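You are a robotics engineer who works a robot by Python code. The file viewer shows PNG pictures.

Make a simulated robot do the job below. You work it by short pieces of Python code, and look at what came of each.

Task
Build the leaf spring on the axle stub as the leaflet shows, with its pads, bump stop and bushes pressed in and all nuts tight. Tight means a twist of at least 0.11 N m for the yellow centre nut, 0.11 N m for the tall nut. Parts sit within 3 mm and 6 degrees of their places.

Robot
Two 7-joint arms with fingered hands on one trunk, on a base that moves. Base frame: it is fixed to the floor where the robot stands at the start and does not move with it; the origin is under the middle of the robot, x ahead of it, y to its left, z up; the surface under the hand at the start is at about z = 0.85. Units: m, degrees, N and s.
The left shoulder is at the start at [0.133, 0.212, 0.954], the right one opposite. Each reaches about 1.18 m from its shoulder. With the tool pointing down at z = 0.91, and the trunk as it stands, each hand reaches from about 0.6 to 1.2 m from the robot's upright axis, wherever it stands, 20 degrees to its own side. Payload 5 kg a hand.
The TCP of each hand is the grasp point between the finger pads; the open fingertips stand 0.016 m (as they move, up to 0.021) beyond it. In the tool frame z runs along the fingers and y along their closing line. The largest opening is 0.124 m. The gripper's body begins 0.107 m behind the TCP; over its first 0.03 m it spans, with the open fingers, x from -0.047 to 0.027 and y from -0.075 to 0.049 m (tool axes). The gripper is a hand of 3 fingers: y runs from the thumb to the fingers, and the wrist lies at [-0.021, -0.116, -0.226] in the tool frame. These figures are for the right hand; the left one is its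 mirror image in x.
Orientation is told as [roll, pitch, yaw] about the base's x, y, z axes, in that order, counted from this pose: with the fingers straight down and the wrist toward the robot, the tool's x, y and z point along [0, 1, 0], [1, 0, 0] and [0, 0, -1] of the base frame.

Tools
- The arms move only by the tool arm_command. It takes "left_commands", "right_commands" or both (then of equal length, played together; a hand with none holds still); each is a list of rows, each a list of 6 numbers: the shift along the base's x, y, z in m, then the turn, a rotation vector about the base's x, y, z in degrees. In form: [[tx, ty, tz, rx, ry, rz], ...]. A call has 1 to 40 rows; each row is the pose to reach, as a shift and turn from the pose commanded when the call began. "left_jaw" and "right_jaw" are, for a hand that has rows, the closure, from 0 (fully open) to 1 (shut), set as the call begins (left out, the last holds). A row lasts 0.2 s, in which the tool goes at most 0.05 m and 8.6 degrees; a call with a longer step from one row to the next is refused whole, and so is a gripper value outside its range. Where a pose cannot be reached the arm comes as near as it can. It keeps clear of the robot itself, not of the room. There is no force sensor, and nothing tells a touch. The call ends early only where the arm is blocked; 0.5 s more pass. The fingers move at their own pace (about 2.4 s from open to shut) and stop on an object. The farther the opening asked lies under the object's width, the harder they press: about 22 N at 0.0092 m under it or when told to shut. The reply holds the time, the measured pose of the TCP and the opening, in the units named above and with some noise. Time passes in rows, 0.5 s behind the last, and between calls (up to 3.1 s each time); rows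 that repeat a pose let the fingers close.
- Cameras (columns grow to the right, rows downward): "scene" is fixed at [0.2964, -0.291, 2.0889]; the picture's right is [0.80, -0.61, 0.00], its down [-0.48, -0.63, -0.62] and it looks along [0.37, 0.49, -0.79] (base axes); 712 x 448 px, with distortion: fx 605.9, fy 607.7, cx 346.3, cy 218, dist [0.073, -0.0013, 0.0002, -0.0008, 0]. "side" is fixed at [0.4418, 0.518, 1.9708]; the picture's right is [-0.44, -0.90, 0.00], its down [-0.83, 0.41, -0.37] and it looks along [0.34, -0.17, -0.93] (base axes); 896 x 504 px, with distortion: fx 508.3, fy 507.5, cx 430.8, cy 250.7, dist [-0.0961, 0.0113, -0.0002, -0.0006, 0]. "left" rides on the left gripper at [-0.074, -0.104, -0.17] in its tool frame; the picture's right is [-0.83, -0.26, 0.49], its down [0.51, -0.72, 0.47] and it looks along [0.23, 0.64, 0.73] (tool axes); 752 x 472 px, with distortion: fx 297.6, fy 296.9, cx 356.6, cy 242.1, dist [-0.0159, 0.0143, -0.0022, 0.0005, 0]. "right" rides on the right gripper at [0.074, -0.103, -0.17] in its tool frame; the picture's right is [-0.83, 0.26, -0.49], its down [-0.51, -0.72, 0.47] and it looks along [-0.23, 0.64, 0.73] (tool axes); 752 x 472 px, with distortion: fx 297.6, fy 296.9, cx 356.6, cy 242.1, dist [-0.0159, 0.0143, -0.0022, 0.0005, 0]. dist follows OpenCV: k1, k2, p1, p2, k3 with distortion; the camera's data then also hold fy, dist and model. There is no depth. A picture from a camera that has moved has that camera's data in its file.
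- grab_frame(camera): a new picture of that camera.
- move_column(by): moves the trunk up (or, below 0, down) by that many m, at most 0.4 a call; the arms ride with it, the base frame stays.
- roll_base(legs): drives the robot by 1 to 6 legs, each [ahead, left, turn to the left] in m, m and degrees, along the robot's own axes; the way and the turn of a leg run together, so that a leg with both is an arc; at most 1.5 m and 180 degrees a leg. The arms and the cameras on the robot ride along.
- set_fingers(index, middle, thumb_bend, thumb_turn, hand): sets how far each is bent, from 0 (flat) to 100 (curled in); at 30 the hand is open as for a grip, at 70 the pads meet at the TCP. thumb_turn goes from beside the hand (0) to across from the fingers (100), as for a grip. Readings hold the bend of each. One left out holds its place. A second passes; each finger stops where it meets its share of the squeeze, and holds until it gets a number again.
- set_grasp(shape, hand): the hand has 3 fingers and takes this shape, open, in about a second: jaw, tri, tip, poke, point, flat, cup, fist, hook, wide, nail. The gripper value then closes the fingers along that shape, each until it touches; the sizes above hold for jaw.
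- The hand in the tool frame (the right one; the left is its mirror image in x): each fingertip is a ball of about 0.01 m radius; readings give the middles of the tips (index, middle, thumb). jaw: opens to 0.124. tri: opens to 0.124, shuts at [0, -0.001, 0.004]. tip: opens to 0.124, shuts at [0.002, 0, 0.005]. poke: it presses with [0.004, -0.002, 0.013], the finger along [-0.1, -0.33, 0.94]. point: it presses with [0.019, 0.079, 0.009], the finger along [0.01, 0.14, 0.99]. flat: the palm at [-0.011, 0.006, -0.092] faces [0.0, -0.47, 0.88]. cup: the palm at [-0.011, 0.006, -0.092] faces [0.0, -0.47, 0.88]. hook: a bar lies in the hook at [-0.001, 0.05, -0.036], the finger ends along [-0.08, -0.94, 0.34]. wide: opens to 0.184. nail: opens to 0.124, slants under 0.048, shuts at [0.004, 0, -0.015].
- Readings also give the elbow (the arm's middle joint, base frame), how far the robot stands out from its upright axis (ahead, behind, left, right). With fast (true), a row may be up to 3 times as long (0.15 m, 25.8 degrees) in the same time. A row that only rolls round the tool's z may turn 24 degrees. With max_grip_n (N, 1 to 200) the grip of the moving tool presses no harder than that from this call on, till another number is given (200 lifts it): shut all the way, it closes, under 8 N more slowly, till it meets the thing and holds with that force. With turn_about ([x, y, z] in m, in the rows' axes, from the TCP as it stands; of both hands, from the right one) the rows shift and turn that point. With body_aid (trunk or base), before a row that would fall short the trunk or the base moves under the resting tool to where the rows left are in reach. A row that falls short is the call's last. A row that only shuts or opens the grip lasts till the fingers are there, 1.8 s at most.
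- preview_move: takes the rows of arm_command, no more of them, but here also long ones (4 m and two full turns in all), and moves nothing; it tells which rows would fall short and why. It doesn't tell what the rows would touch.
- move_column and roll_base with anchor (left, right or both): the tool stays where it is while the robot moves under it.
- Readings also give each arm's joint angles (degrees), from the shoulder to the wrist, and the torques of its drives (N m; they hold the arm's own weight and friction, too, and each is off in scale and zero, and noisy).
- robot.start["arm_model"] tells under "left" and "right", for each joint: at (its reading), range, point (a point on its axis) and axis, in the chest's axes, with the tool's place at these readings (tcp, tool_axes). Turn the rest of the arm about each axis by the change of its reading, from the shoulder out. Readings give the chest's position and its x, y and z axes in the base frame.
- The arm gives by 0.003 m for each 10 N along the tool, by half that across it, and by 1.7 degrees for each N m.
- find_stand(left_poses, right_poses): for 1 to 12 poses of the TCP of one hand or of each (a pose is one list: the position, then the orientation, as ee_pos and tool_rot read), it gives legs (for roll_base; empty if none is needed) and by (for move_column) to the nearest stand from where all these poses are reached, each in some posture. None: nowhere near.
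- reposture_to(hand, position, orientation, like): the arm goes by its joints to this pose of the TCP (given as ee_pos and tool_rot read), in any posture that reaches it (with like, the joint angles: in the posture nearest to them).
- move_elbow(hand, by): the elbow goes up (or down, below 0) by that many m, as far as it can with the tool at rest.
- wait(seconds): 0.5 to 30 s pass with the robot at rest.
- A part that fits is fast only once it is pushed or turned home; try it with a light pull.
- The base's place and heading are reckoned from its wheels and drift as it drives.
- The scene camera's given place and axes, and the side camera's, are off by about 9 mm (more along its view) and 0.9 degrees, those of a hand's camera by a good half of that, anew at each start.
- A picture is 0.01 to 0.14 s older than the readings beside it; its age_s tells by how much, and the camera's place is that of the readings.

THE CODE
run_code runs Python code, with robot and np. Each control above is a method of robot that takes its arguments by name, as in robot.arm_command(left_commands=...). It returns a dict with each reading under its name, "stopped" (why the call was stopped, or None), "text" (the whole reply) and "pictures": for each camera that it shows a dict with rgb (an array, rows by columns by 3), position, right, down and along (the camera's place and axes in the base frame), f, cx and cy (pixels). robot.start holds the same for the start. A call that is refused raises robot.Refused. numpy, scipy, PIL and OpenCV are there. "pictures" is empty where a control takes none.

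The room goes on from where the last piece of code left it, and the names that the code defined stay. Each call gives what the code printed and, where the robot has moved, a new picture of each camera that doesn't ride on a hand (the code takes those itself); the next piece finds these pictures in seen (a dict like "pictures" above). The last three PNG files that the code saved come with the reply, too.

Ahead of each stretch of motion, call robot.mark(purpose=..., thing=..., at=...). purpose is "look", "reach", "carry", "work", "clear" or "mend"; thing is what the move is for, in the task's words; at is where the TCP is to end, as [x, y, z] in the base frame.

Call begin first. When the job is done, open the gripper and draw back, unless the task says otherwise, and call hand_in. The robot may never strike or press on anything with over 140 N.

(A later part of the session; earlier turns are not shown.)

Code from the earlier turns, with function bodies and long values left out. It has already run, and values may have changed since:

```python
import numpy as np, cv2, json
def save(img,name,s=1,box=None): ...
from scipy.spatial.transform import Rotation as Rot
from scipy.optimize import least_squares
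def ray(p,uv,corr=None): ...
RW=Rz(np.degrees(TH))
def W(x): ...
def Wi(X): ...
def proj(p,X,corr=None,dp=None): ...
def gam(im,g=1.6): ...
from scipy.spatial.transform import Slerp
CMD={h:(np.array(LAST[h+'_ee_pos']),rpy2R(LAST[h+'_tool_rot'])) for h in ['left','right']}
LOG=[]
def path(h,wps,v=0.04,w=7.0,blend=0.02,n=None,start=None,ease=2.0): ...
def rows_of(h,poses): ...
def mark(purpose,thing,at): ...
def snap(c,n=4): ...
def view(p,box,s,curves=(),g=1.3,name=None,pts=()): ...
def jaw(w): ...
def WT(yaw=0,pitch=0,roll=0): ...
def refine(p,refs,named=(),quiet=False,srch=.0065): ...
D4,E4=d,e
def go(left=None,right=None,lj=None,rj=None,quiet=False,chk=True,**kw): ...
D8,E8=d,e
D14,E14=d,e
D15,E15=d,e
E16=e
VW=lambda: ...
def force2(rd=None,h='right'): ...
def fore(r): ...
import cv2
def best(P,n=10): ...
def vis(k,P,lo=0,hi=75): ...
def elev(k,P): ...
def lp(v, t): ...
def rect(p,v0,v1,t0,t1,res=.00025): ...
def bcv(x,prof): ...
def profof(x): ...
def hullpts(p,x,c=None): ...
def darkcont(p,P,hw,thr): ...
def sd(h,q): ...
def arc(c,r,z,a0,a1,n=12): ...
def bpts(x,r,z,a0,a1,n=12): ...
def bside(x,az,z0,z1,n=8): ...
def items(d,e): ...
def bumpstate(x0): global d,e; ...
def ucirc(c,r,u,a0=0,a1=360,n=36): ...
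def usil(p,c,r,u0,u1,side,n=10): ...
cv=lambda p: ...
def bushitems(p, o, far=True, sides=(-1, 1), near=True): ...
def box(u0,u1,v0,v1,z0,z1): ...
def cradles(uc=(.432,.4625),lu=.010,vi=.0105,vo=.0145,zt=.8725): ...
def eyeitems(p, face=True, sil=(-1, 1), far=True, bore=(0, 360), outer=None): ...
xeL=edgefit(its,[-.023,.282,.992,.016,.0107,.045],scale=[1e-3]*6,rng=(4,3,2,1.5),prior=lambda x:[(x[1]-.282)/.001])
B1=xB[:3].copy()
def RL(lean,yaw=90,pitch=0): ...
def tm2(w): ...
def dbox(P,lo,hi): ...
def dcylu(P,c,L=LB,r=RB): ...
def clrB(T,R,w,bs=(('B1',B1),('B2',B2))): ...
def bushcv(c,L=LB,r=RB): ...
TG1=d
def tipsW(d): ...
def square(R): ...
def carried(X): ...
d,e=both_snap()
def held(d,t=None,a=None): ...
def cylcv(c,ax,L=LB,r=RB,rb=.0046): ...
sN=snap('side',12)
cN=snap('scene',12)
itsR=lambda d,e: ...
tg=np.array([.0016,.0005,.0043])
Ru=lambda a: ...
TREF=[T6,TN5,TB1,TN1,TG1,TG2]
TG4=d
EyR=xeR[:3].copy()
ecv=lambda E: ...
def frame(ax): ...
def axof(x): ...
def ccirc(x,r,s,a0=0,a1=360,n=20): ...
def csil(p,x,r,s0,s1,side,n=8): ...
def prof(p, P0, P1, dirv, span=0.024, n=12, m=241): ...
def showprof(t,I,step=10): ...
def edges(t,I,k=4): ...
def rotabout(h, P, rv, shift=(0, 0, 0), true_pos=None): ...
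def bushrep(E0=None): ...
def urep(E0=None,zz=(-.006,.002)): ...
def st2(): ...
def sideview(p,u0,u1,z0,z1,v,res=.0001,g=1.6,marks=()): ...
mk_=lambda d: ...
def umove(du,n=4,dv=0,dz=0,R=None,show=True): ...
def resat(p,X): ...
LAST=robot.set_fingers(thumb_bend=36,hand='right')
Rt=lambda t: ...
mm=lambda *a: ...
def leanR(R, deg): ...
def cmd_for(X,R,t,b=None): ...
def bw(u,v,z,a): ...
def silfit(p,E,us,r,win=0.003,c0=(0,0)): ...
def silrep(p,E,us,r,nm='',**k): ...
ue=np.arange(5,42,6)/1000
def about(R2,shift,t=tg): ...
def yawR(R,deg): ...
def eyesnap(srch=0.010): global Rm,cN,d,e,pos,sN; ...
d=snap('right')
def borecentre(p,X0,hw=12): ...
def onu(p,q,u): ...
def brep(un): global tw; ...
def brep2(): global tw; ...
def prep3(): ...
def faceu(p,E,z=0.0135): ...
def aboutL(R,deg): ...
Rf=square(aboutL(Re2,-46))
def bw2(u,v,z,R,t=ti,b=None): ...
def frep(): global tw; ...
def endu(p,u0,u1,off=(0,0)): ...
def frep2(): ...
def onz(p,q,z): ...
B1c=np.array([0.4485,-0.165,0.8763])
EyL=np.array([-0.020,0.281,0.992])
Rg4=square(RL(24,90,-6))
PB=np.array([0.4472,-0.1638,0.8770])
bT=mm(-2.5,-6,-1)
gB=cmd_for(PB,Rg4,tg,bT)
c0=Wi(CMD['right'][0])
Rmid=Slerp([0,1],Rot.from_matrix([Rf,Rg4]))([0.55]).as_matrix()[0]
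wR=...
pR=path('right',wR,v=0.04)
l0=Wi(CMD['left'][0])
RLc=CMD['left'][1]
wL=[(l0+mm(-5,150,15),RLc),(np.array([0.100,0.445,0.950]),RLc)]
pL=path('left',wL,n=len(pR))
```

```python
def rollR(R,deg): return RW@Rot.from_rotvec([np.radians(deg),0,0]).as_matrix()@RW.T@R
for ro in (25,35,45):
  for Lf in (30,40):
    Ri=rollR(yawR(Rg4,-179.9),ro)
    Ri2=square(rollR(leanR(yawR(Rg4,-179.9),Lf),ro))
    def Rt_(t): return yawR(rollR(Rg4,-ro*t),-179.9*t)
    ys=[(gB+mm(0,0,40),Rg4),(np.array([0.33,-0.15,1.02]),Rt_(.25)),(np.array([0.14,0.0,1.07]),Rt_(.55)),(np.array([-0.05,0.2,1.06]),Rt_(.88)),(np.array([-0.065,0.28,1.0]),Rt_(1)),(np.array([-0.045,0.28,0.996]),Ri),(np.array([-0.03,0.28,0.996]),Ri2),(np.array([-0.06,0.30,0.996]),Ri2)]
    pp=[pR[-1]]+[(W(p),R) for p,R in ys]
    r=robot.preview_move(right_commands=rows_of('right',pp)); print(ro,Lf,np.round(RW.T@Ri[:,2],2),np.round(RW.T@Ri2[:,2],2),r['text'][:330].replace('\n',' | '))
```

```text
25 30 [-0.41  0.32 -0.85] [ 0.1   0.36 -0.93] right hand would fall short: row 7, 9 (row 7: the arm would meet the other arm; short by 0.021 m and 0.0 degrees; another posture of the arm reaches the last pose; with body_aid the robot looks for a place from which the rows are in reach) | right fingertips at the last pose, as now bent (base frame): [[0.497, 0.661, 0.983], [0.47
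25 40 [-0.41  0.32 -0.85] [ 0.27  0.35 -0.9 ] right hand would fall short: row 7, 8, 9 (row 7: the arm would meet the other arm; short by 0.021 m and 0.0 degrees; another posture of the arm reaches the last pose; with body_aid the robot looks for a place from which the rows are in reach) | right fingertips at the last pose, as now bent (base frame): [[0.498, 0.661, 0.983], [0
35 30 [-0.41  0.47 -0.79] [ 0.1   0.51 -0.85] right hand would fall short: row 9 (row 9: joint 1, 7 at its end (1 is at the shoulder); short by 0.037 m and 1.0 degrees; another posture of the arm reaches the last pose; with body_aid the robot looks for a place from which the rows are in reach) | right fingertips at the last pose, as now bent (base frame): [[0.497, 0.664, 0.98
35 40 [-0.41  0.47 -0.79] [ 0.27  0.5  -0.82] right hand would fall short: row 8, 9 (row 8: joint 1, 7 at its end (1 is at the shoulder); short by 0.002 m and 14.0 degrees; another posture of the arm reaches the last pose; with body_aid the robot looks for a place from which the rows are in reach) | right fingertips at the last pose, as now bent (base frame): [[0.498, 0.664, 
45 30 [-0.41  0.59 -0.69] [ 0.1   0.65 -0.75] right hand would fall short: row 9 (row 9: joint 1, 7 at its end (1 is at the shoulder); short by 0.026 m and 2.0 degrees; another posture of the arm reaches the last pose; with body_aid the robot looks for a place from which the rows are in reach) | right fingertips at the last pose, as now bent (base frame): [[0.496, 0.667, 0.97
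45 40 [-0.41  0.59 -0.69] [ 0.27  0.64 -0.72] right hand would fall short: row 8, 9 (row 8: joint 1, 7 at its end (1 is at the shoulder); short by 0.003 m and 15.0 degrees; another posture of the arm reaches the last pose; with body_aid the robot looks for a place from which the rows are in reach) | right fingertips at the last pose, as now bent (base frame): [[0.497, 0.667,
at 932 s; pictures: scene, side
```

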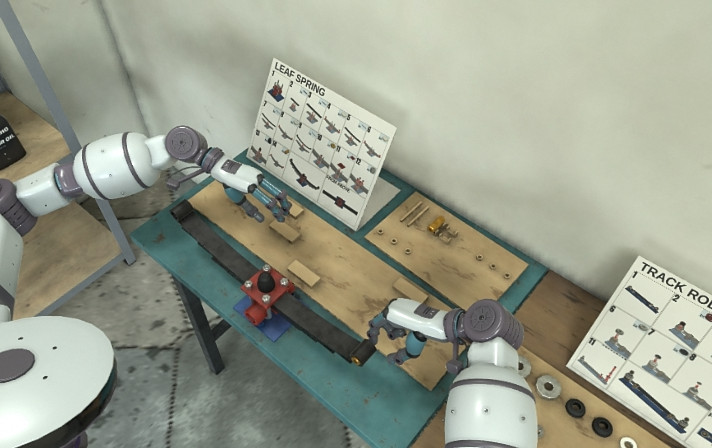

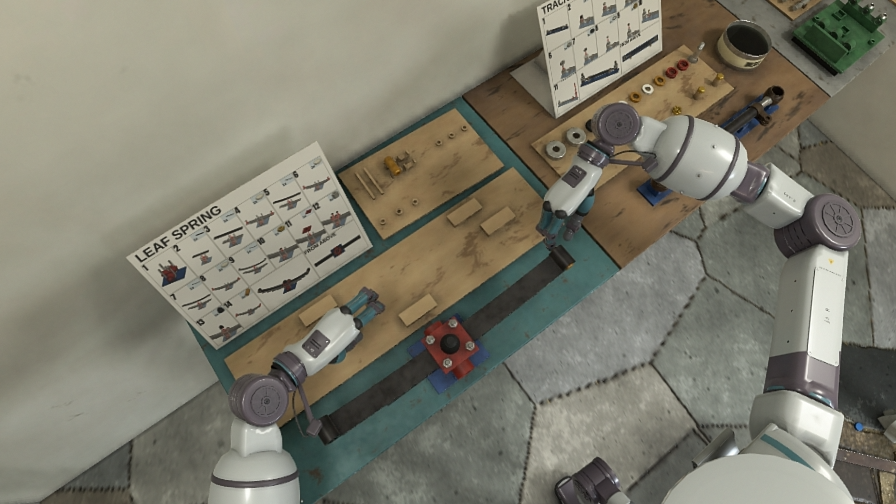

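```python
Rg5=square(rollR(RL(22,-90,0),12)); print(np.round(RW.T@Rg5,3))
PB=np.array([0.448,-0.1638,0.8768]); bT=mm(-2.5,-5,-1)
gB=cmd_for(PB,Rg5,tg,bT); c0=Wi(CMD['right'][0])
Ra=square(RL(10,0,0))
def slerpR(A,B,t): return Slerp([0,1],Rot.from_matrix([A,B]))([t]).as_matrix()[0]
Rm0_=WT(0,0,0)
wR=[(c0+mm(18,0,3),Rf),(c0+mm(55,10,35),slerpR(Rf,Rm0_,.25)),(np.array([0.22,-0.25,1.02]),Rm0_),(np.array([0.36,-0.19,0.98]),slerpR(Rm0_,Rg5,.7)),(gB+mm(-15,0,50),Rg5),(gB+mm(-5,0,16),Rg5)]
pR=path('right',wR,v=0.04,w=8.0); print(len(pR))
pL=path('left',wL,n=len(pR))
print(robot.preview_move(right_commands=rows_of('right',pR),left_commands=rows_of('left',pL))['text'][:400])
Rn1=yawR(Rg5,179.9); print(np.round(RW.T@Rn1,3))
for ro in (0,20):
    Ri=rollR(Rn1,ro); Ri2=square(rollR(leanR(Rn1,36),ro))
    ys=[(gB,Rg5),(gB+mm(0,0,40),Rg5),(np.array([0.33,-0.17,1.0]),yawR(Rg5,40)),(np.array([0.14,-0.03,1.07]),yawR(Rg5,100)),(np.array([-0.05,0.2,1.06]),rollR(yawR(Rg5,160),ro)),(np.array([-0.065,0.28,1.0]),Ri),(np.array([-0.045,0.28,0.996]),Ri),(np.array([-0.03,0.28,0.996]),Ri2),(np.array([-0.07,0.255,0.996]),Ri2)]
    pp=pR[3::6]+[pR[-1]]+[(W(p),R) for p,R in ys]
    r=robot.preview_move(right_commands=rows_of('right',pp)); print(ro,len(pp),r['text'][:400].replace('\n',' | '))
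```

```text
[[ 0.925 -0.062  0.374]
 [-0.134 -0.976  0.17 ]
 [ 0.355 -0.208 -0.912]]
28
every row is in reach
left fingertips at the last pose, as now bent (base frame): [[0.633, 0.82, 0.968], [0.653, 0.83, 0.968], [0.612, 0.883, 0.924]]
right fingertips at the last pose, as now bent (base frame): [[1.076, 0.298, 0.889], [1.038, 0.311, 0.946], [1.068, 0.347, 0.899]]
[[-0.925  0.064 -0.374]
 [ 0.136  0.976 -0.169]
 [ 0.355 -0.208 -0.912]]
0 15 right hand would fall short: row 12, 13, 14 (row 12: the arm would meet the other arm; short by 0.009 m and 2.0 degrees; another posture of the arm reaches the last pose; with body_aid the robot looks for a place from which the rows are in reach) | right fingertips at the last pose, as now bent (base frame): [[0.487, 0.658, 0.988], [0.489, 0.639, 1.055], [0.495, 0.609, 0.996]]
20 15 every row is in reach | right fingertips at the last pose, as now bent (base frame): [[0.487, 0.66, 0.996], [0.493, 0.619, 1.053], [0.495, 0.611, 0.987]]
at 932 s; pictures: scene, side
```

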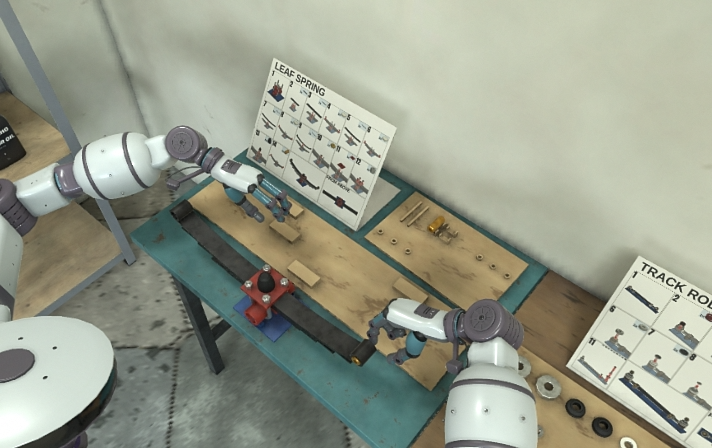

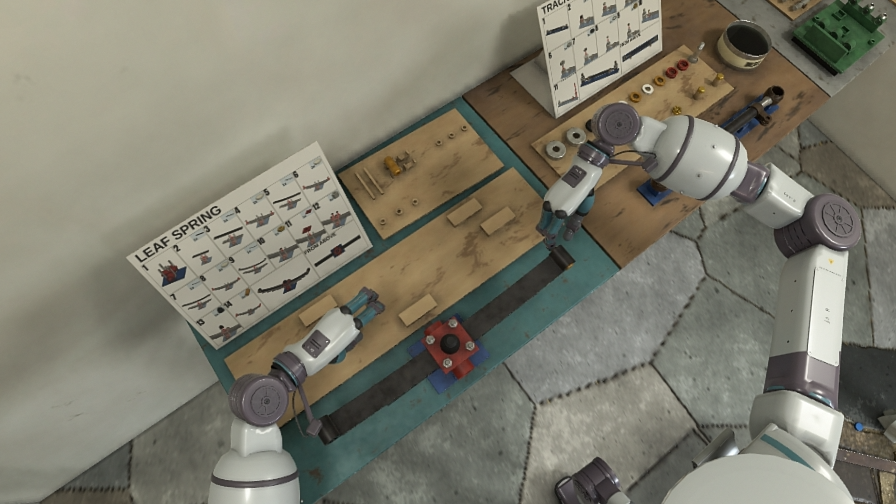

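```python
am=robot.start['arm_model']['right']
print(np.round(np.array(am['point']),3))
def shoulder(rd):
    A=np.array(rd['chest axes']).T; return Wi(np.array(rd['chest position'])+A@np.array(am['point'][1]))
def swiv(rd):
    S=shoulder(rd); el,wr,cl=fore(rd); el=el/1000; wr=wr/1000
    a=(wr-S)/np.linalg.norm(wr-S); r=el-S-a*((el-S)@a); dn=np.array([0,0,-1.])-a*(-a[2]); dn/=np.linalg.norm(dn); out=np.cross(dn,a)
    if out[1]>0: out=-out
    return S,el,wr,np.linalg.norm(el-S),np.linalg.norm(wr-el),np.linalg.norm(r),np.degrees(np.arctan2(r@out,r@dn)),cl[0]
for c_,rd in LOG[::1]:
    if rd['clock']>340 and (Wi(np.array(rd['right_ee_pos']))[0]>0.25 or rd['clock'] in (856.4,914.9,907.6,863.2,828.4,779.1)):
        S,el,wr,l1,l2,r,sw,cl=swiv(rd); print(rd['clock'],np.round(S*1000),np.round(el*1000),np.round(wr*1000),'%.3f %.3f r %.3f sw %.0f cl %.3f'%(l1,l2,r,sw,cl),rd['right_tool_rot'])
```

```text
[[ 0.02  -0.128  0.   ]
 [ 0.02  -0.212  0.   ]
 [ 0.077 -0.294  0.103]
 [ 0.203 -0.46   0.367]
 [ 0.162 -0.352  0.455]
 [ 0.054 -0.097  0.573]
 [ 0.108 -0.097  0.563]]
356.5 [-524. -274. 1109.] [ -92. -480. 1093.] [ 331. -348. 1094.] 0.479 0.443 r 0.168 sw 87 cl 0.160 [0.2, -3.8, 8.5]
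357.8 [-526. -272. 1110.] [ -88. -468. 1083.] [ 336. -345. 1077.] 0.480 0.442 r 0.159 sw 86 cl 0.148 [0.3, -3.8, 8.5]
359.3 [-524. -273. 1110.] [ -89. -475. 1081.] [ 336. -345. 1073.] 0.480 0.445 r 0.165 sw 87 cl 0.150 [0.3, -3.7, 8.5]
360.6 [-524. -273. 1110.] [ -90. -472. 1081.] [ 335. -345. 1074.] 0.478 0.444 r 0.162 sw 86 cl 0.148 [0.2, -3.9, 8.5]
362.4 [-525. -273. 1108.] [ -95. -487. 1108.] [ 324. -346. 1128.] 0.480 0.443 r 0.177 sw 87 cl 0.175 [0.2, -3.9, 8.5]
479.5 [-525. -274. 1112.] [ -60. -364. 1200.] [ 303. -117. 1168.] 0.481 0.440 r 0.185 sw 109 cl 0.180 [0.3, -0.8, 8.4]
482.6 [-524. -274. 1111.] [ -49. -325. 1154.] [ 330. -107. 1107.] 0.480 0.440 r 0.148 sw 108 cl 0.132 [-0.2, -0.7, 8.2]
483.4 [-524. -274. 1111.] [ -49. -330. 1150.] [ 330. -108. 1100.] 0.480 0.442 r 0.152 sw 107 cl 0.127 [-0.1, -0.7, 8.3]
485.1 [-524. -274. 1111.] [ -49. -330. 1150.] [ 330. -108. 1100.] 0.480 0.442 r 0.152 sw 107 cl 0.127 [-0.2, -0.7, 8.3]
486.2 [-522. -273. 1107.] [ -49. -331. 1164.] [ 332. -110. 1125.] 0.480 0.442 r 0.153 sw 108 cl 0.144 [-0.2, -0.7, 8.3]
499.9 [-525. -273. 1111.] [ -79. -448. 1104.] [ 329. -277. 1140.] 0.479 0.444 r 0.174 sw 83 cl 0.144 [0.0, -3.0, 93.2]
506.9 [-524. -272. 1108.] [ -78. -449. 1085.] [ 329. -276. 1099.] 0.480 0.442 r 0.176 sw 84 cl 0.126 [-0.1, -2.9, 93.0]
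507.5 [-524. -272. 1108.] [ -79. -448. 1087.] [ 327. -274. 1098.] 0.479 0.442 r 0.175 sw 85 cl 0.125 [-0.1, -2.9, 93.0]
508.6 [-524. -272. 1108.] [ -79. -448. 1087.] [ 327. -275. 1096.] 0.479 0.441 r 0.175 sw 85 cl 0.125 [-0.1, -2.9, 93.0]
509.6 [-524. -272. 1108.] [ -78. -450. 1087.] [ 327. -273. 1108.] 0.480 0.442 r 0.179 sw 83 cl 0.128 [-0.1, -2.9, 93.0]
521.9 [-524. -273. 1107.] [ -80. -448. 1113.] [ 304. -227. 1119.] 0.477 0.443 r 0.199 sw 90 cl 0.131 [0.2, -3.1, 63.1]
523.3 [-523. -273. 1107.] [ -77. -448. 1100.] [ 306. -230. 1097.] 0.479 0.441 r 0.198 sw 90 cl 0.119 [0.1, -3.1, 63.0]
524.1 [-523. -273. 1107.] [ -77. -448. 1100.] [ 305. -227. 1096.] 0.479 0.441 r 0.199 sw 90 cl 0.118 [0.0, -3.0, 63.2]
525.2 [-523. -273. 1107.] [ -77. -450. 1100.] [ 305. -227. 1096.] 0.480 0.442 r 0.201 sw 90 cl 0.119 [0.0, -3.0, 63.2]
526.3 [-523. -273. 1107.] [ -79. -449. 1106.] [ 305. -227. 1109.] 0.477 0.444 r 0.200 sw 89 cl 0.125 [0.2, -3.0, 63.2]
539.1 [-523. -273. 1105.] [ -52. -358. 1143.] [ 367. -216. 1119.] 0.480 0.443 r 0.119 sw 105 cl 0.131 [0.1, -2.9, -26.0]
540.3 [-525. -272. 1108.] [ -54. -359. 1133.] [ 362. -217. 1096.] 0.480 0.441 r 0.120 sw 105 cl 0.119 [0.4, -2.9, -25.7]
541.2 [-525. -272. 1108.] [ -54. -359. 1133.] [ 363. -217. 1098.] 0.480 0.442 r 0.120 sw 105 cl 0.119 [0.4, -2.8, -25.7]
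542.3 [-524. -274. 1109.] [ -52. -360. 1136.] [ 366. -217. 1107.] 0.480 0.443 r 0.119 sw 104 cl 0.124 [0.1, -2.9, -26.0]
556.6 [-524. -273. 1111.] [ -45. -260. 1118.] [ 397. -221. 1119.] 0.479 0.444 r 0.014 sw 100 cl 0.110 [0.2, -3.1, -78.4]
558.1 [-525. -274. 1109.] [ -45. -281. 1116.] [ 394. -223. 1096.] 0.480 0.443 r 0.036 sw 112 cl 0.102 [0.3, -3.0, -78.6]
559.6 [-525. -274. 1109.] [ -45. -279. 1117.] [ 394. -223. 1096.] 0.480 0.443 r 0.035 sw 115 cl 0.103 [0.3, -2.9, -78.5]
560.7 [-525. -273. 1109.] [ -46. -280. 1120.] [ 395. -222. 1108.] 0.479 0.445 r 0.035 sw 109 cl 0.108 [0.2, -3.1, -78.5]
771.6 [-522. -274. 1101.] [-145. -559. 1172.] [ 260. -379. 1148.] 0.478 0.444 r 0.237 sw 101 cl 0.224 [0.1, 0.1, 10.3]
773.1 [-522. -274. 1101.] [-142. -561. 1152.] [ 260. -379. 1112.] 0.479 0.443 r 0.238 sw 101 cl 0.206 [0.1, 0.1, 10.3]
774.8 [-524. -274. 1103.] [-144. -560. 1157.] [ 260. -379. 1112.] 0.479 0.445 r 0.238 sw 102 cl 0.206 [0.2, 0.0, 10.3]
779.1 [-522. -274. 1102.] [-118. -463. 1272.] [-115.  -23. 1217.] 0.478 0.443 r 0.388 sw 106 cl 0.254 [0.1, -0.1, 10.3]
793.3 [-523. -273. 1100.] [ -72. -437. 1066.] [ 362. -367. 1096.] 0.481 0.441 r 0.120 sw 75 cl 0.135 [-30.5, -10.5, 106.2]
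794.7 [-523. -273. 1100.] [ -75. -437. 1055.] [ 363. -371. 1069.] 0.479 0.443 r 0.117 sw 76 cl 0.129 [-30.6, -10.4, 106.1]
795.5 [-523. -274. 1100.] [ -87. -464. 1056.] [ 343. -352. 1073.] 0.478 0.445 r 0.153 sw 79 cl 0.139 [-29.6, -10.4, 97.9]
796.9 [-523. -273. 1100.] [ -83. -462. 1056.] [ 342. -353. 1073.] 0.481 0.439 r 0.150 sw 79 cl 0.139 [-29.7, -10.5, 98.0]
798.1 [-523. -274. 1100.] [ -88. -466. 1063.] [ 344. -354. 1084.] 0.477 0.447 r 0.154 sw 79 cl 0.144 [-29.6, -10.5, 98.0]
806.8 [-523. -273. 1102.] [ -86. -466. 1046.] [ 346. -380. 1059.] 0.481 0.441 r 0.142 sw 76 cl 0.145 [-29.1, -17.5, 98.0]
808.0 [-523. -273. 1102.] [ -88. -463. 1041.] [ 347. -375. 1051.] 0.479 0.444 r 0.142 sw 76 cl 0.139 [-29.1, -17.5, 98.0]
808.6 [-523. -273. 1102.] [ -89. -462. 1039.] [ 345. -374. 1049.] 0.478 0.443 r 0.142 sw 76 cl 0.137 [-29.1, -17.5, 97.9]
809.9 [-523. -273. 1102.] [ -85. -466. 1040.] [ 345. -374. 1047.] 0.483 0.440 r 0.145 sw 77 cl 0.140 [-29.1, -17.5, 97.9]
828.4 [-524. -274. 1109.] [-304. -698. 1127.] [-111. -312. 1225.] 0.478 0.443 r 0.405 sw 83 cl 0.231 [0.0, -0.1, 10.3]
856.4 [-524. -274. 1109.] [-456. -749. 1110.] [-125. -458. 1166.] 0.480 0.444 r 0.404 sw 85 cl 0.244 [-25.6, -17.3, 96.1]
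863.2 [-524. -273. 1107.] [-220. -643. 1083.] [ 192. -482. 1087.] 0.480 0.442 r 0.270 sw 87 cl 0.240 [62.0, 3.4, 82.8]
907.6 [-525. -273. 1109.] [-577. -745. 1044.] [-222. -480. 1029.] 0.479 0.443 r 0.419 sw 88 cl 0.263 [-77.6, -13.8, 111.0]
914.9 [-525. -275. 1109.] [-253. -670. 1118.] [ 129. -457. 1162.] 0.480 0.440 r 0.308 sw 86 cl 0.241 [20.2, -14.8, 96.6]
at 932 s; pictures: none, as the robot has not moved
```

```python
ER_last=e; DR_last=d
mark('reach','left bush',tuple(gB))
wR=[(c0+mm(18,0,3),Rf),(c0+mm(55,10,35),slerpR(Rf,Rm0_,.25)),(np.array([0.22,-0.25,1.02]),Rm0_),(np.array([0.36,-0.19,0.98]),slerpR(Rm0_,Rg5,.7)),(gB+mm(-20,0,55),Rg5),(gB+mm(-10,0,26),Rg5)]
pR=path('right',wR,v=0.04,w=8.0); pL=path('left',wL,n=len(pR))
go(right=pR,left=pL,rj=jaw(.026))
print(LAST['right_fingertips'],force2(),fore(LAST))
d=snap('right'); refine(d,TREF+[TG4],srch=0.010)
tw=Wi(tipsW(d)); print(np.round(tw*1000,1),np.round(tw.mean(0)*1000,1))
e=snap('left'); refine(e,[E16,E15,E14,E8,E4],srch=0.01)
save(np.clip(gam(d['rgb'],1.3),0,255).astype(np.uint8),'d.png',s=2); save(np.clip(gam(e['rgb'],1.3),0,255).astype(np.uint8),'l.png',s=2)
```

```text
left t 937.8 at [ 98.8 442.3 949.1] err [-1.2 -2.7 -0.9] [ 0.05  0.18 -0.07] w 0.0576 bend [51.0, 51.0, 51.0, 100.0] elb [-0.38  0.6   1.04]
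right t 937.8 at [ 434.9 -161.7  910.5] err [-2.5 -2.8  3.2] [-0.17  0.16  0.02] w 0.0262 bend [61.0, 93.0, 61.0, 100.0] elb [-0.05 -0.3   1.16]
   left joints allow a turn about the tool's z of [90.0, -250.0]
   right joints allow a turn about the tool's z of [20.0, -130.0]
[[0.0024, 0.0228, 0.0049], [-0.0137, -0.0048, -0.0569], [-0.0002, -0.0248, 0.003]] [ 0.7  0.4 -0.2] (array([ -47., -299., 1160.]), array([ 339.,  -83., 1133.]), array([0.145, 0.133, 0.004]))
right refined n 2 / 2 dp [ 2.  -1.3  1.2] [-0.04 -0.04  0.03] med res 0.18
[[ 439.7 -184.9  902.1]
 [ 439.5 -138.3  912.6]] [ 439.6 -161.6  907.3]
left refined n 10 / 11 dp [ 0.1  3.1 -2.2] [ 0.02 -0.05 -0.15] med res 0.17
at 938 s; pictures: scene, side, d.png, l.png
```

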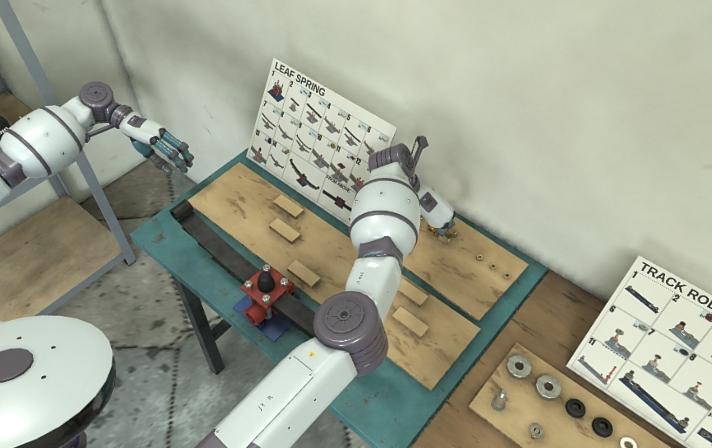

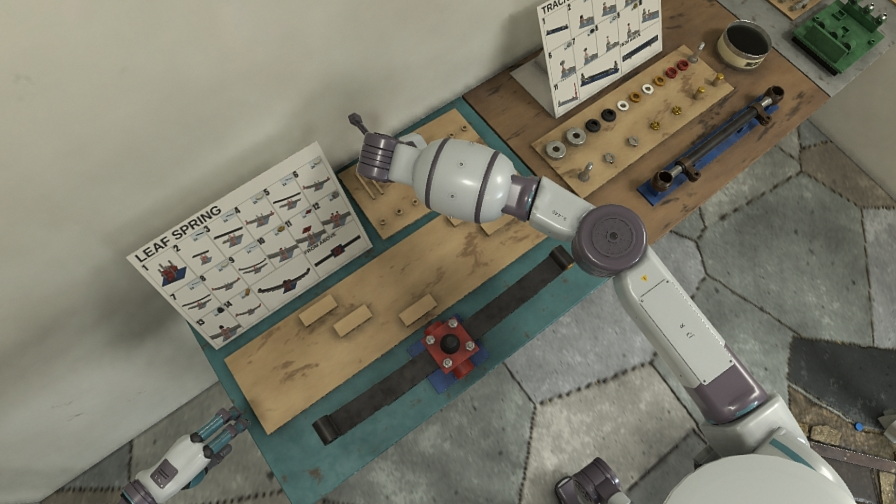

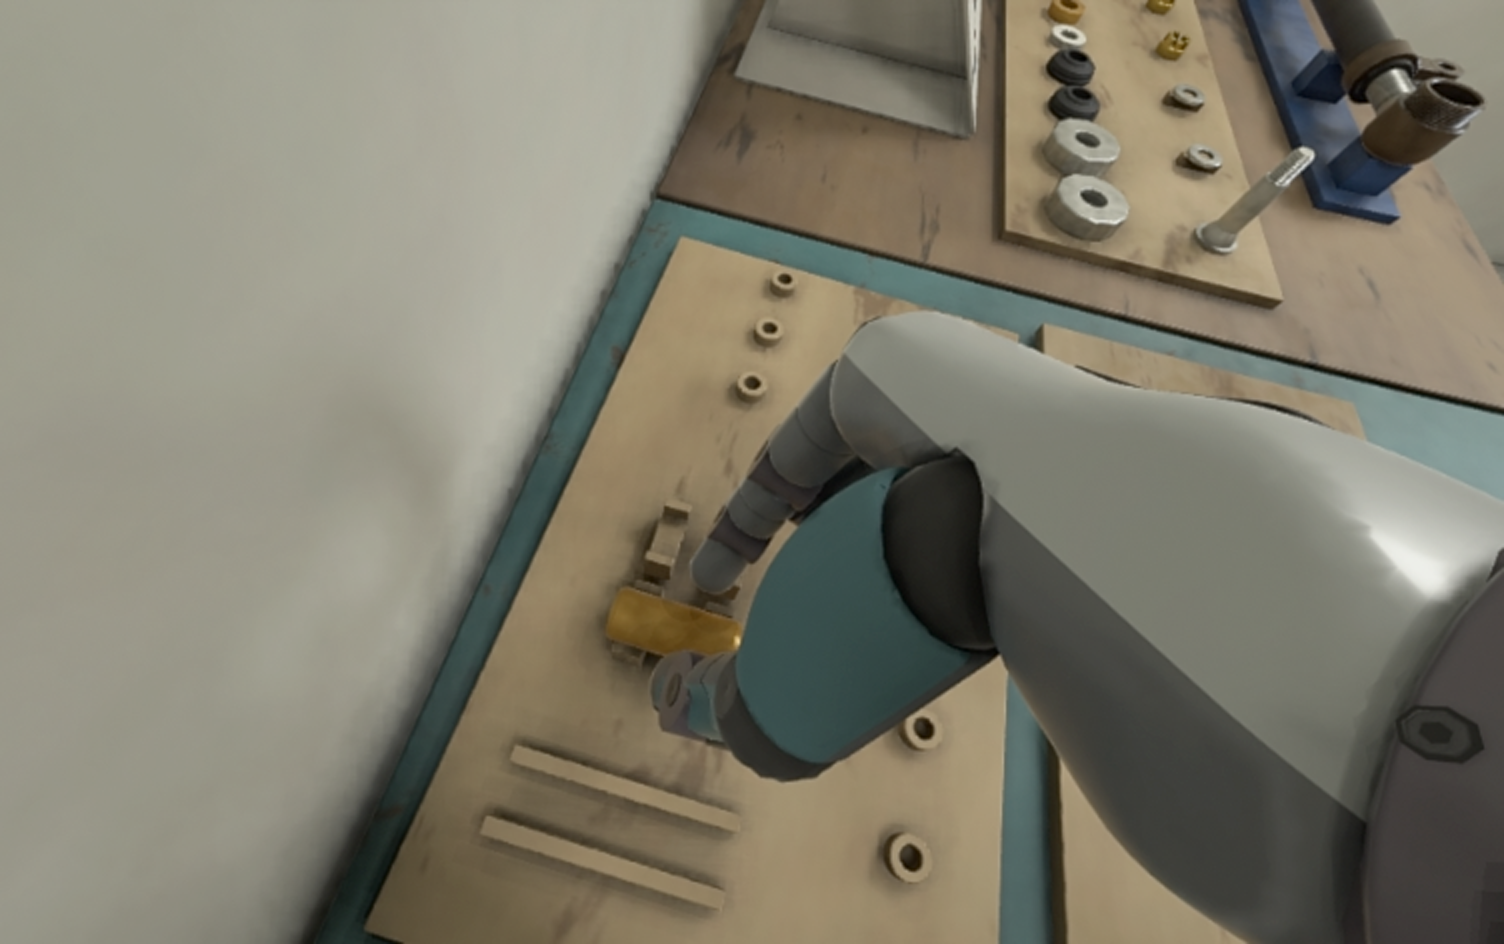

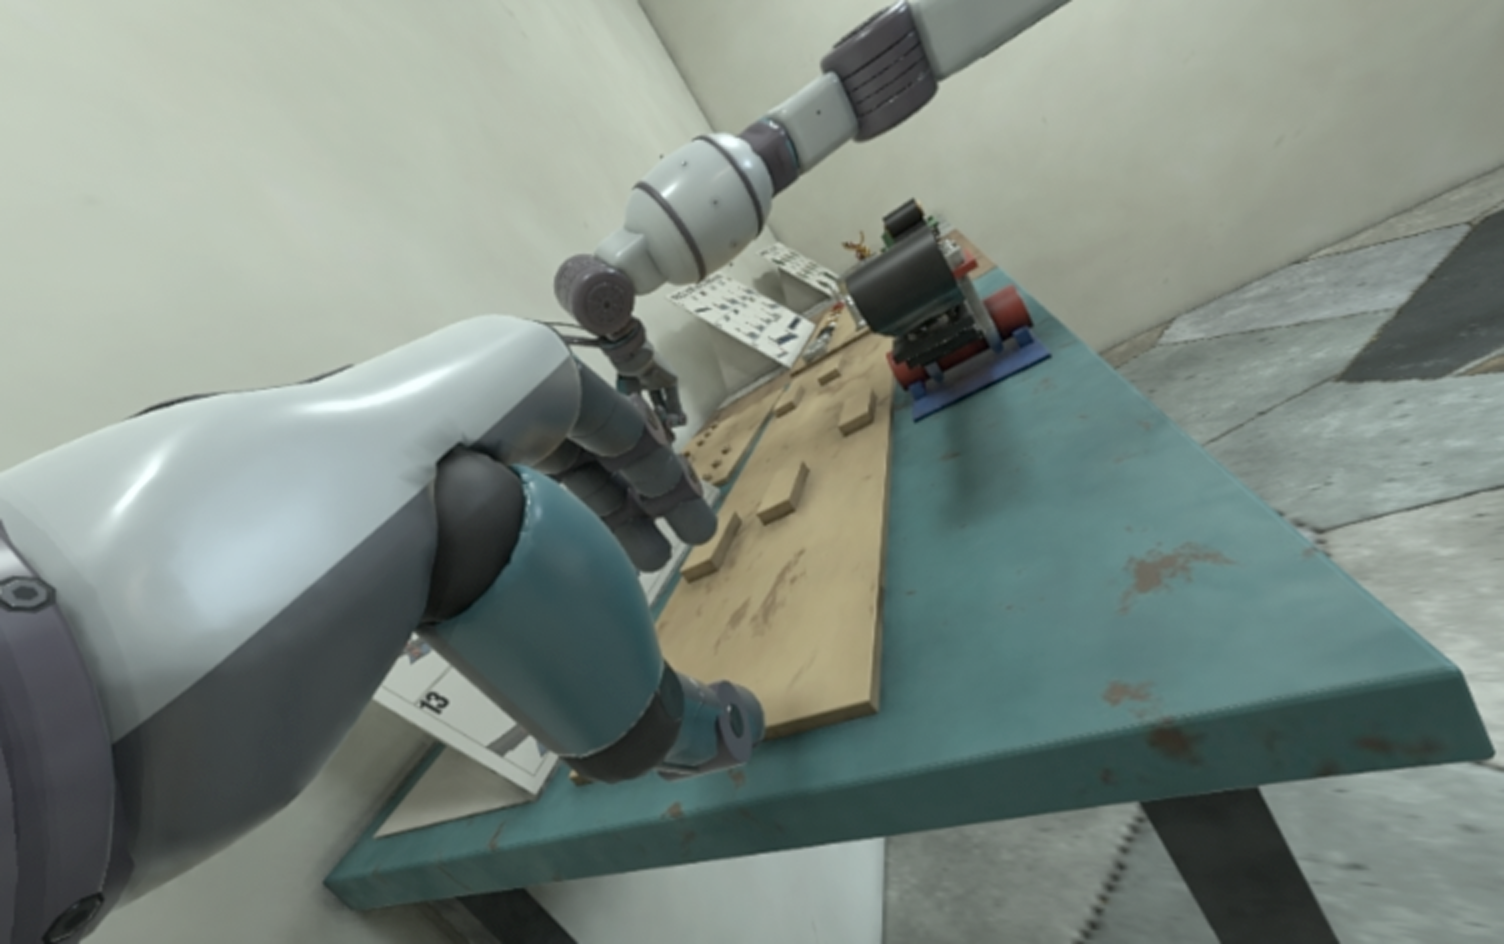

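```python
cands=['TN1','TN2','TN3','TN4','TN5','TN6','TB1','TB2','T1','T2','T3','T4','T5','T6','T7','T8','dN1','TG1','TG4']
for k in cands:
    p=globals()[k]; print(k,np.round(Wi(np.array(p['position']))*1000),np.round(RW.T@np.array(p['along']),2),end='; ')
print()
d=snap('right'); refine(d,[globals()[k] for k in cands],srch=0.010)
tw=Wi(tipsW(d)); print(np.round(tw*1000,1),np.round(tw.mean(0)*1000,1))
B1n=np.array([0.4238,-0.1637,0.8763])
silrep(d,B1n,np.array([8,14,20,26,32,38,44])/1000,.0106,'bush')
def box(u0,u1,v0,v1,z):
    P=np.array([[u0,v0,z],[u1,v0,z],[u1,v1,z],[u0,v1,z],[u0,v0,z]])/1000
    return W(np.vstack([np.linspace(P[i],P[i+1],8) for i in range(4)]))
cv=[W(ucirc(B1n,.0106,B1n[0]+0.0505)) if False else box(423.8,474.3,-174.3,-153.1,876.3),box(427,438,-180,-147,873),box(457.5,468.5,-180,-147,873)]
c=proj(d,W(np.array([PB])))[0]
view(d,(c[0]-55,c[1]-75,c[0]+55,c[1]+45),9,curves=cv,g=1.5,name='a.png')
```

```text
TN1 [ 237. -250. 1084.] [ 0.32  0.64 -0.7 ]; TN2 [ 238. -246. 1042.] [ 0.31  0.64 -0.7 ]; TN3 [ 236. -247. 1054.] [ 0.32  0.64 -0.7 ]; TN4 [ 238. -157. 1064.] [ 0.59  0.4  -0.7 ]; TN5 [ 436. -149. 1064.] [ 0.41 -0.58 -0.7 ]; TN6 [ 492. -235. 1065.] [-0.21 -0.68 -0.7 ]; TB1 [ 272. -282. 1092.] [ 0.64 -0.23 -0.73]; TB2 [ 271. -283. 1056.] [ 0.64 -0.23 -0.73]; T1 [ 250. -143. 1058.] [ 0.68 -0.06 -0.73]; T2 [ 254. -239. 1039.] [ 0.52  0.44 -0.73]; T3 [ 311. -154. 1046.] [ 0.58 -0.36 -0.73]; T4 [ 263. -271. 1042.] [ 0.68 -0.09 -0.73]; T5 [ 451. -239. 1051.] [ 0.26 -0.64 -0.72]; T6 [ 448. -237. 1029.] [ 0.26 -0.64 -0.72]; T7 [ 349. -253. 1039.] [ 0.68 -0.25 -0.69]; T8 [ 353. -251. 1020.] [ 0.68 -0.25 -0.69]; dN1 [ 344. -252. 1074.] [ 0.68 -0.25 -0.69]; TG1 [ 306. -343. 1003.] [ 0.49  0.78 -0.39]; TG4 [ 292. -337.  973.] [ 0.59  0.74 -0.31]; 
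right refined n 12 / 12 dp [ 1.9 -2.   0.5] [-0.01 -0.08  0.12] med res 0.43
[[ 439.9 -185.5  901.4]
 [ 439.6 -138.9  911.9]] [ 439.7 -162.2  906.7]
bush n [ 0.    0.96 -0.27] mid [-0.47 -0.45 -1.4  -0.52 -0.4  -0.48 -0.98] dia [20.8 20.9 19.9 21.1 20.8 22.3 21.8] at0 -0.58 slope -0.20 deg
at 938 s; pictures: a.png
```

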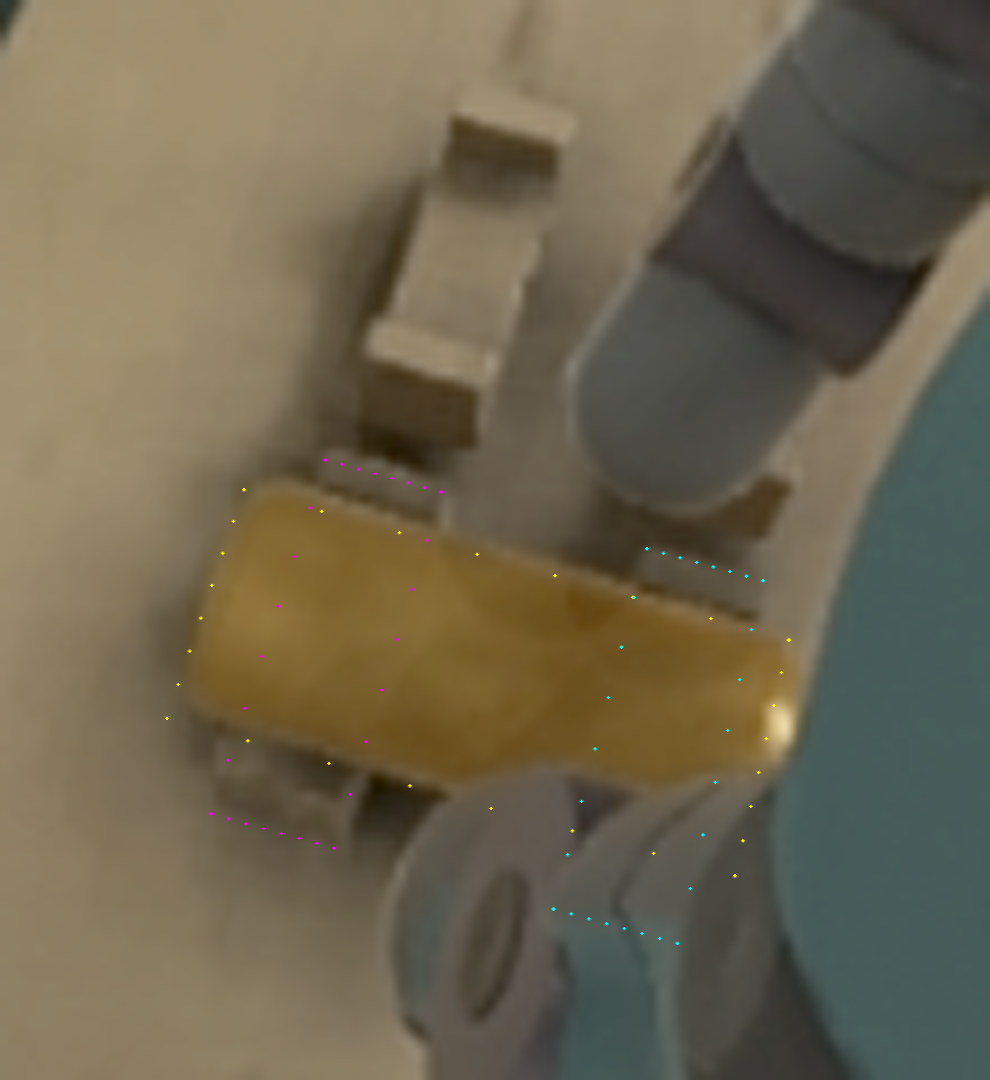

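```python
TG6=d
go(right=path('right',[about(Rg5,mm(2,-2.8,-13)),about(Rg5,mm(6.6,-2.4,-29.8))],n=6))
print(LAST['right_fingertips'],force2(),fore(LAST))
d=snap('right'); refine(d,[TG6],srch=0.008)
tw=Wi(tipsW(d)); print(np.round(tw*1000,1),np.round(tw.mean(0)*1000,1))
silrep(d,B1n,np.array([38,41,44])/1000,.0106,'bush')
c=proj(d,W(np.array([PB])))[0]
view(d,(c[0]-55,c[1]-75,c[0]+55,c[1]+45),8,curves=cv,g=1.5,name='a.png')
```

```text
right t 939.4 at [ 441.7 -163.4  884.3] err [-2.3 -2.2  6.8] [-0.38 -0.02  0.38] w 0.0275 bend [65.0, 93.0, 61.0, 100.0] elb [-0.05 -0.29  1.14]
   right joints allow a turn about the tool's z of [10.0, -130.0]
[[0.0027, 0.018, 0.004], [-0.0132, -0.0033, -0.0575], [-0.0002, -0.0248, 0.003]] [ -3.9  -1.8 -12.4] (array([ -47., -293., 1142.]), array([ 344.,  -85., 1106.]), array([0.127, 0.129, 0.004]))
right refined n 3 / 3 dp [ 1.9 -1.2 -1.2] [ 0.01 -0.04  0.21] med res 0.11
[[ 447.2 -181.4  878.8]
 [ 446.5 -139.3  887.2]] [ 446.9 -160.3  883. ]
bush n [ 0.    0.96 -0.29] mid [-0.1  -0.23 -0.32] dia [21.6 21.7 21.4] at0 1.29 slope -2.11 deg
at 939 s; pictures: scene, side, a.png
```

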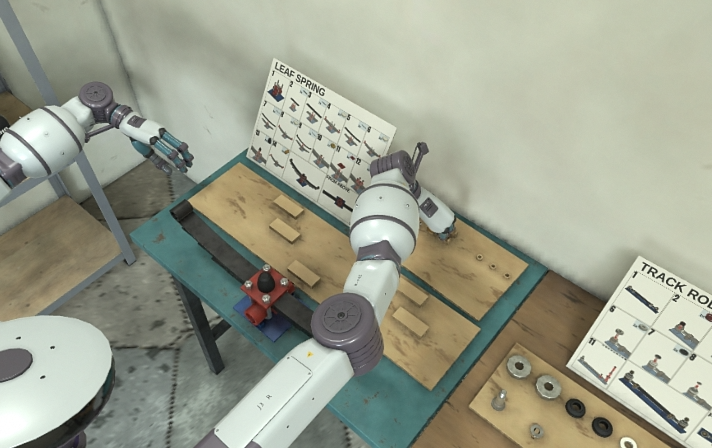

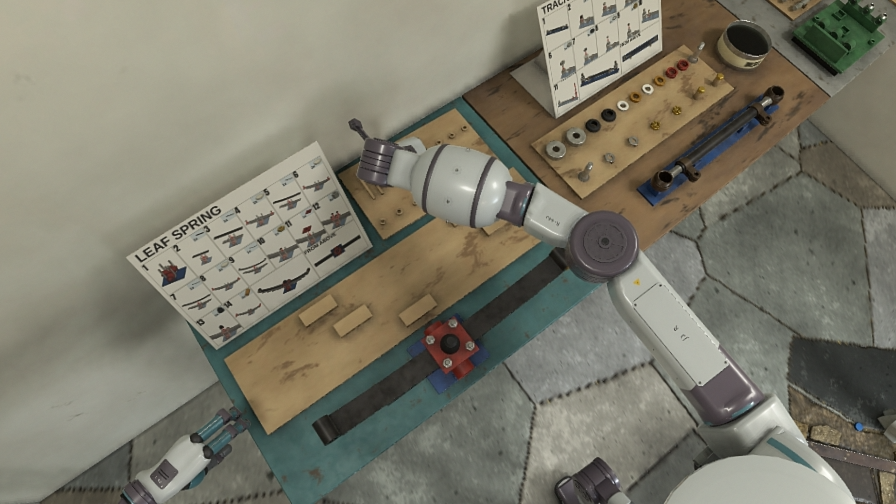

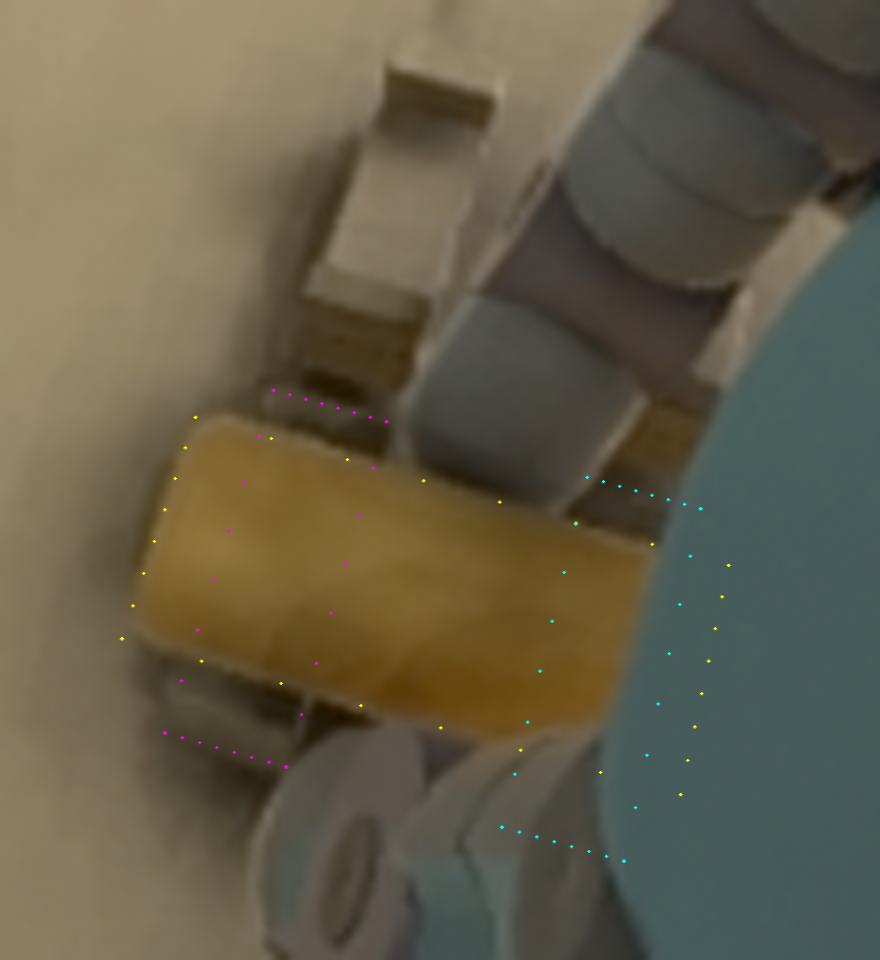

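```python
def lkrefine(p,ref,zf=lambda X:0.858,show=False):
    g0=cv2.cvtColor(np.clip(ref['rgb'],0,255).astype(np.uint8),cv2.COLOR_RGB2GRAY); g1=cv2.cvtColor(np.clip(p['rgb'],0,255).astype(np.uint8),cv2.COLOR_RGB2GRAY)
    m=np.full(g0.shape,255,np.uint8); cv2.fillPoly(m,[np.array([[752,230],[680,185],[540,165],[460,140],[410,160],[330,280],[310,350],[390,405],[500,350],[560,472],[752,472]])],0)
    pts=cv2.goodFeaturesToTrack(g0,200,0.01,6,mask=m).reshape(-1,2)
    X=[];q0=[];qq=[]
    for q in pts:
        x=onz(ref,q,0.858)
        if 0.30<x[0]<0.535 and -0.45<x[1]<-0.02 and not (0.415<x[0]<0.48 and -0.24<x[1]<-0.14): X.append(x); q0.append(q)
    X=np.array(X); q0=np.float32(q0); pr=np.float32(proj(p,W(X)))
    q1,st,er=cv2.calcOpticalFlowPyrLK(g0,g1,q0,pr.copy(),winSize=(11,11),maxLevel=1,flags=cv2.OPTFLOW_USE_INITIAL_FLOW)
    ok=(st.ravel()==1)&(np.linalg.norm(q1-pr,axis=1)<6)&(m[np.clip(q1[:,1].astype(int),0,471),np.clip(q1[:,0].astype(int),0,751)]>0)
    X=X[ok];q1=q1[ok]
    def mod(x):
        Rr=Rot.from_rotvec(x[3:]).as_matrix(); o=dict(p); o['position']=np.array(p['position'])+x[:3]
        for k in ('right','down','along'): o[k]=Rr@np.array(p[k])
        return o
    r=least_squares(lambda x:np.r_[(proj(mod(x),W(X))-q1).ravel()/0.25,x[3:]/np.radians(0.15)],np.zeros(6),loss='soft_l1',x_scale=1e-3)
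    o=mod(r.x); print('lk n',len(X),'dp',np.round(RW.T@r.x[:3]*1000,1),np.round(np.degrees(r.x[3:]),2),'res',np.median(np.linalg.norm(proj(o,W(X))-q1,axis=1)).round(2))
    p.update(o)
lkrefine(d,TG6)
tw=Wi(tipsW(d)); print(np.round(tw*1000,1),np.round(tw.mean(0)*1000,1))
silrep(d,B1n,np.array([38,41,44])/1000,.0106,'bush')
print(np.round(Wi(CMD['right'][0])*1000,1))
```

```text
lk n 33 dp [-0.1 -0.8 -0.4] [0. 0. 0.] res 0.34
[[ 447.1 -182.2  878.4]
 [ 446.4 -140.1  886.7]] [ 446.8 -161.1  882.6]
bush n [ 0.    0.96 -0.29] mid [-0.82 -0.95 -1.  ] dia [21.5 21.6 21.3] at0 0.32 slope -1.73 deg
[ 444.  -161.2  877.5]
at 939 s; pictures: none, as the robot has not moved
```

```python
Rg6=square(rollR(Rg5,-8.5))
w1=about(Rg6,mm(0.8,0.3,4.0)); w2=about(Rg6,mm(0.8,0.3,0.8))
pp=path('right',[w1],n=2); pp+=path('right',[w2],n=2,start=pp[-1])
go(right=pp,rj=jaw(.0225))
print(LAST['right_fingertips'],force2(),fore(LAST))
d=snap('right'); lkrefine(d,TG6); lkrefine(d,TG6)
tw=Wi(tipsW(d)); print(np.round(tw*1000,1),np.round(tw.mean(0)*1000,1))
silrep(d,B1n,np.array([38,41,44])/1000,.0106,'bush')
c=proj(d,W(np.array([PB])))[0]
view(d,(c[0]-55,c[1]-75,c[0]+55,c[1]+45),8,curves=cv,g=1.5,name='a.png')
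```

```text
right t 940.7 at [ 444.  -165.3  879.6] err [-0.8 -4.8  1.4] [ 0.1  -0.11 -0.29] w 0.0244 bend [64.0, 97.0, 63.0, 100.0] elb [-0.05 -0.26  1.13]
   right joints allow a turn about the tool's z of [10.0, -120.0]
[[0.0036, 0.0186, 0.0037], [-0.0133, -0.0041, -0.0635], [-0.0003, -0.0208, 0.0035]] [ 1.1 -0.7 -1.7] (array([ -47., -258., 1131.]), array([ 347.,  -55., 1088.]), array([ 0.124,  0.049, -0.021]))
lk n 21 dp [4.2 0.7 0.6] [0. 0. 0.] res 0.9
lk n 28 dp [-0.2 -0.2 -0.6] [0. 0. 0.] res 0.97
[[ 450.  -183.1  875.6]
 [ 449.  -143.5  876.8]] [ 449.5 -163.3  876.2]
bush n [ 0.    0.91 -0.42] mid [-0.88 -0.98 -0.72] dia [21.4 21.3 22. ] at0 -1.96 slope 1.54 deg
at 941 s; pictures: scene, side, a.png
```

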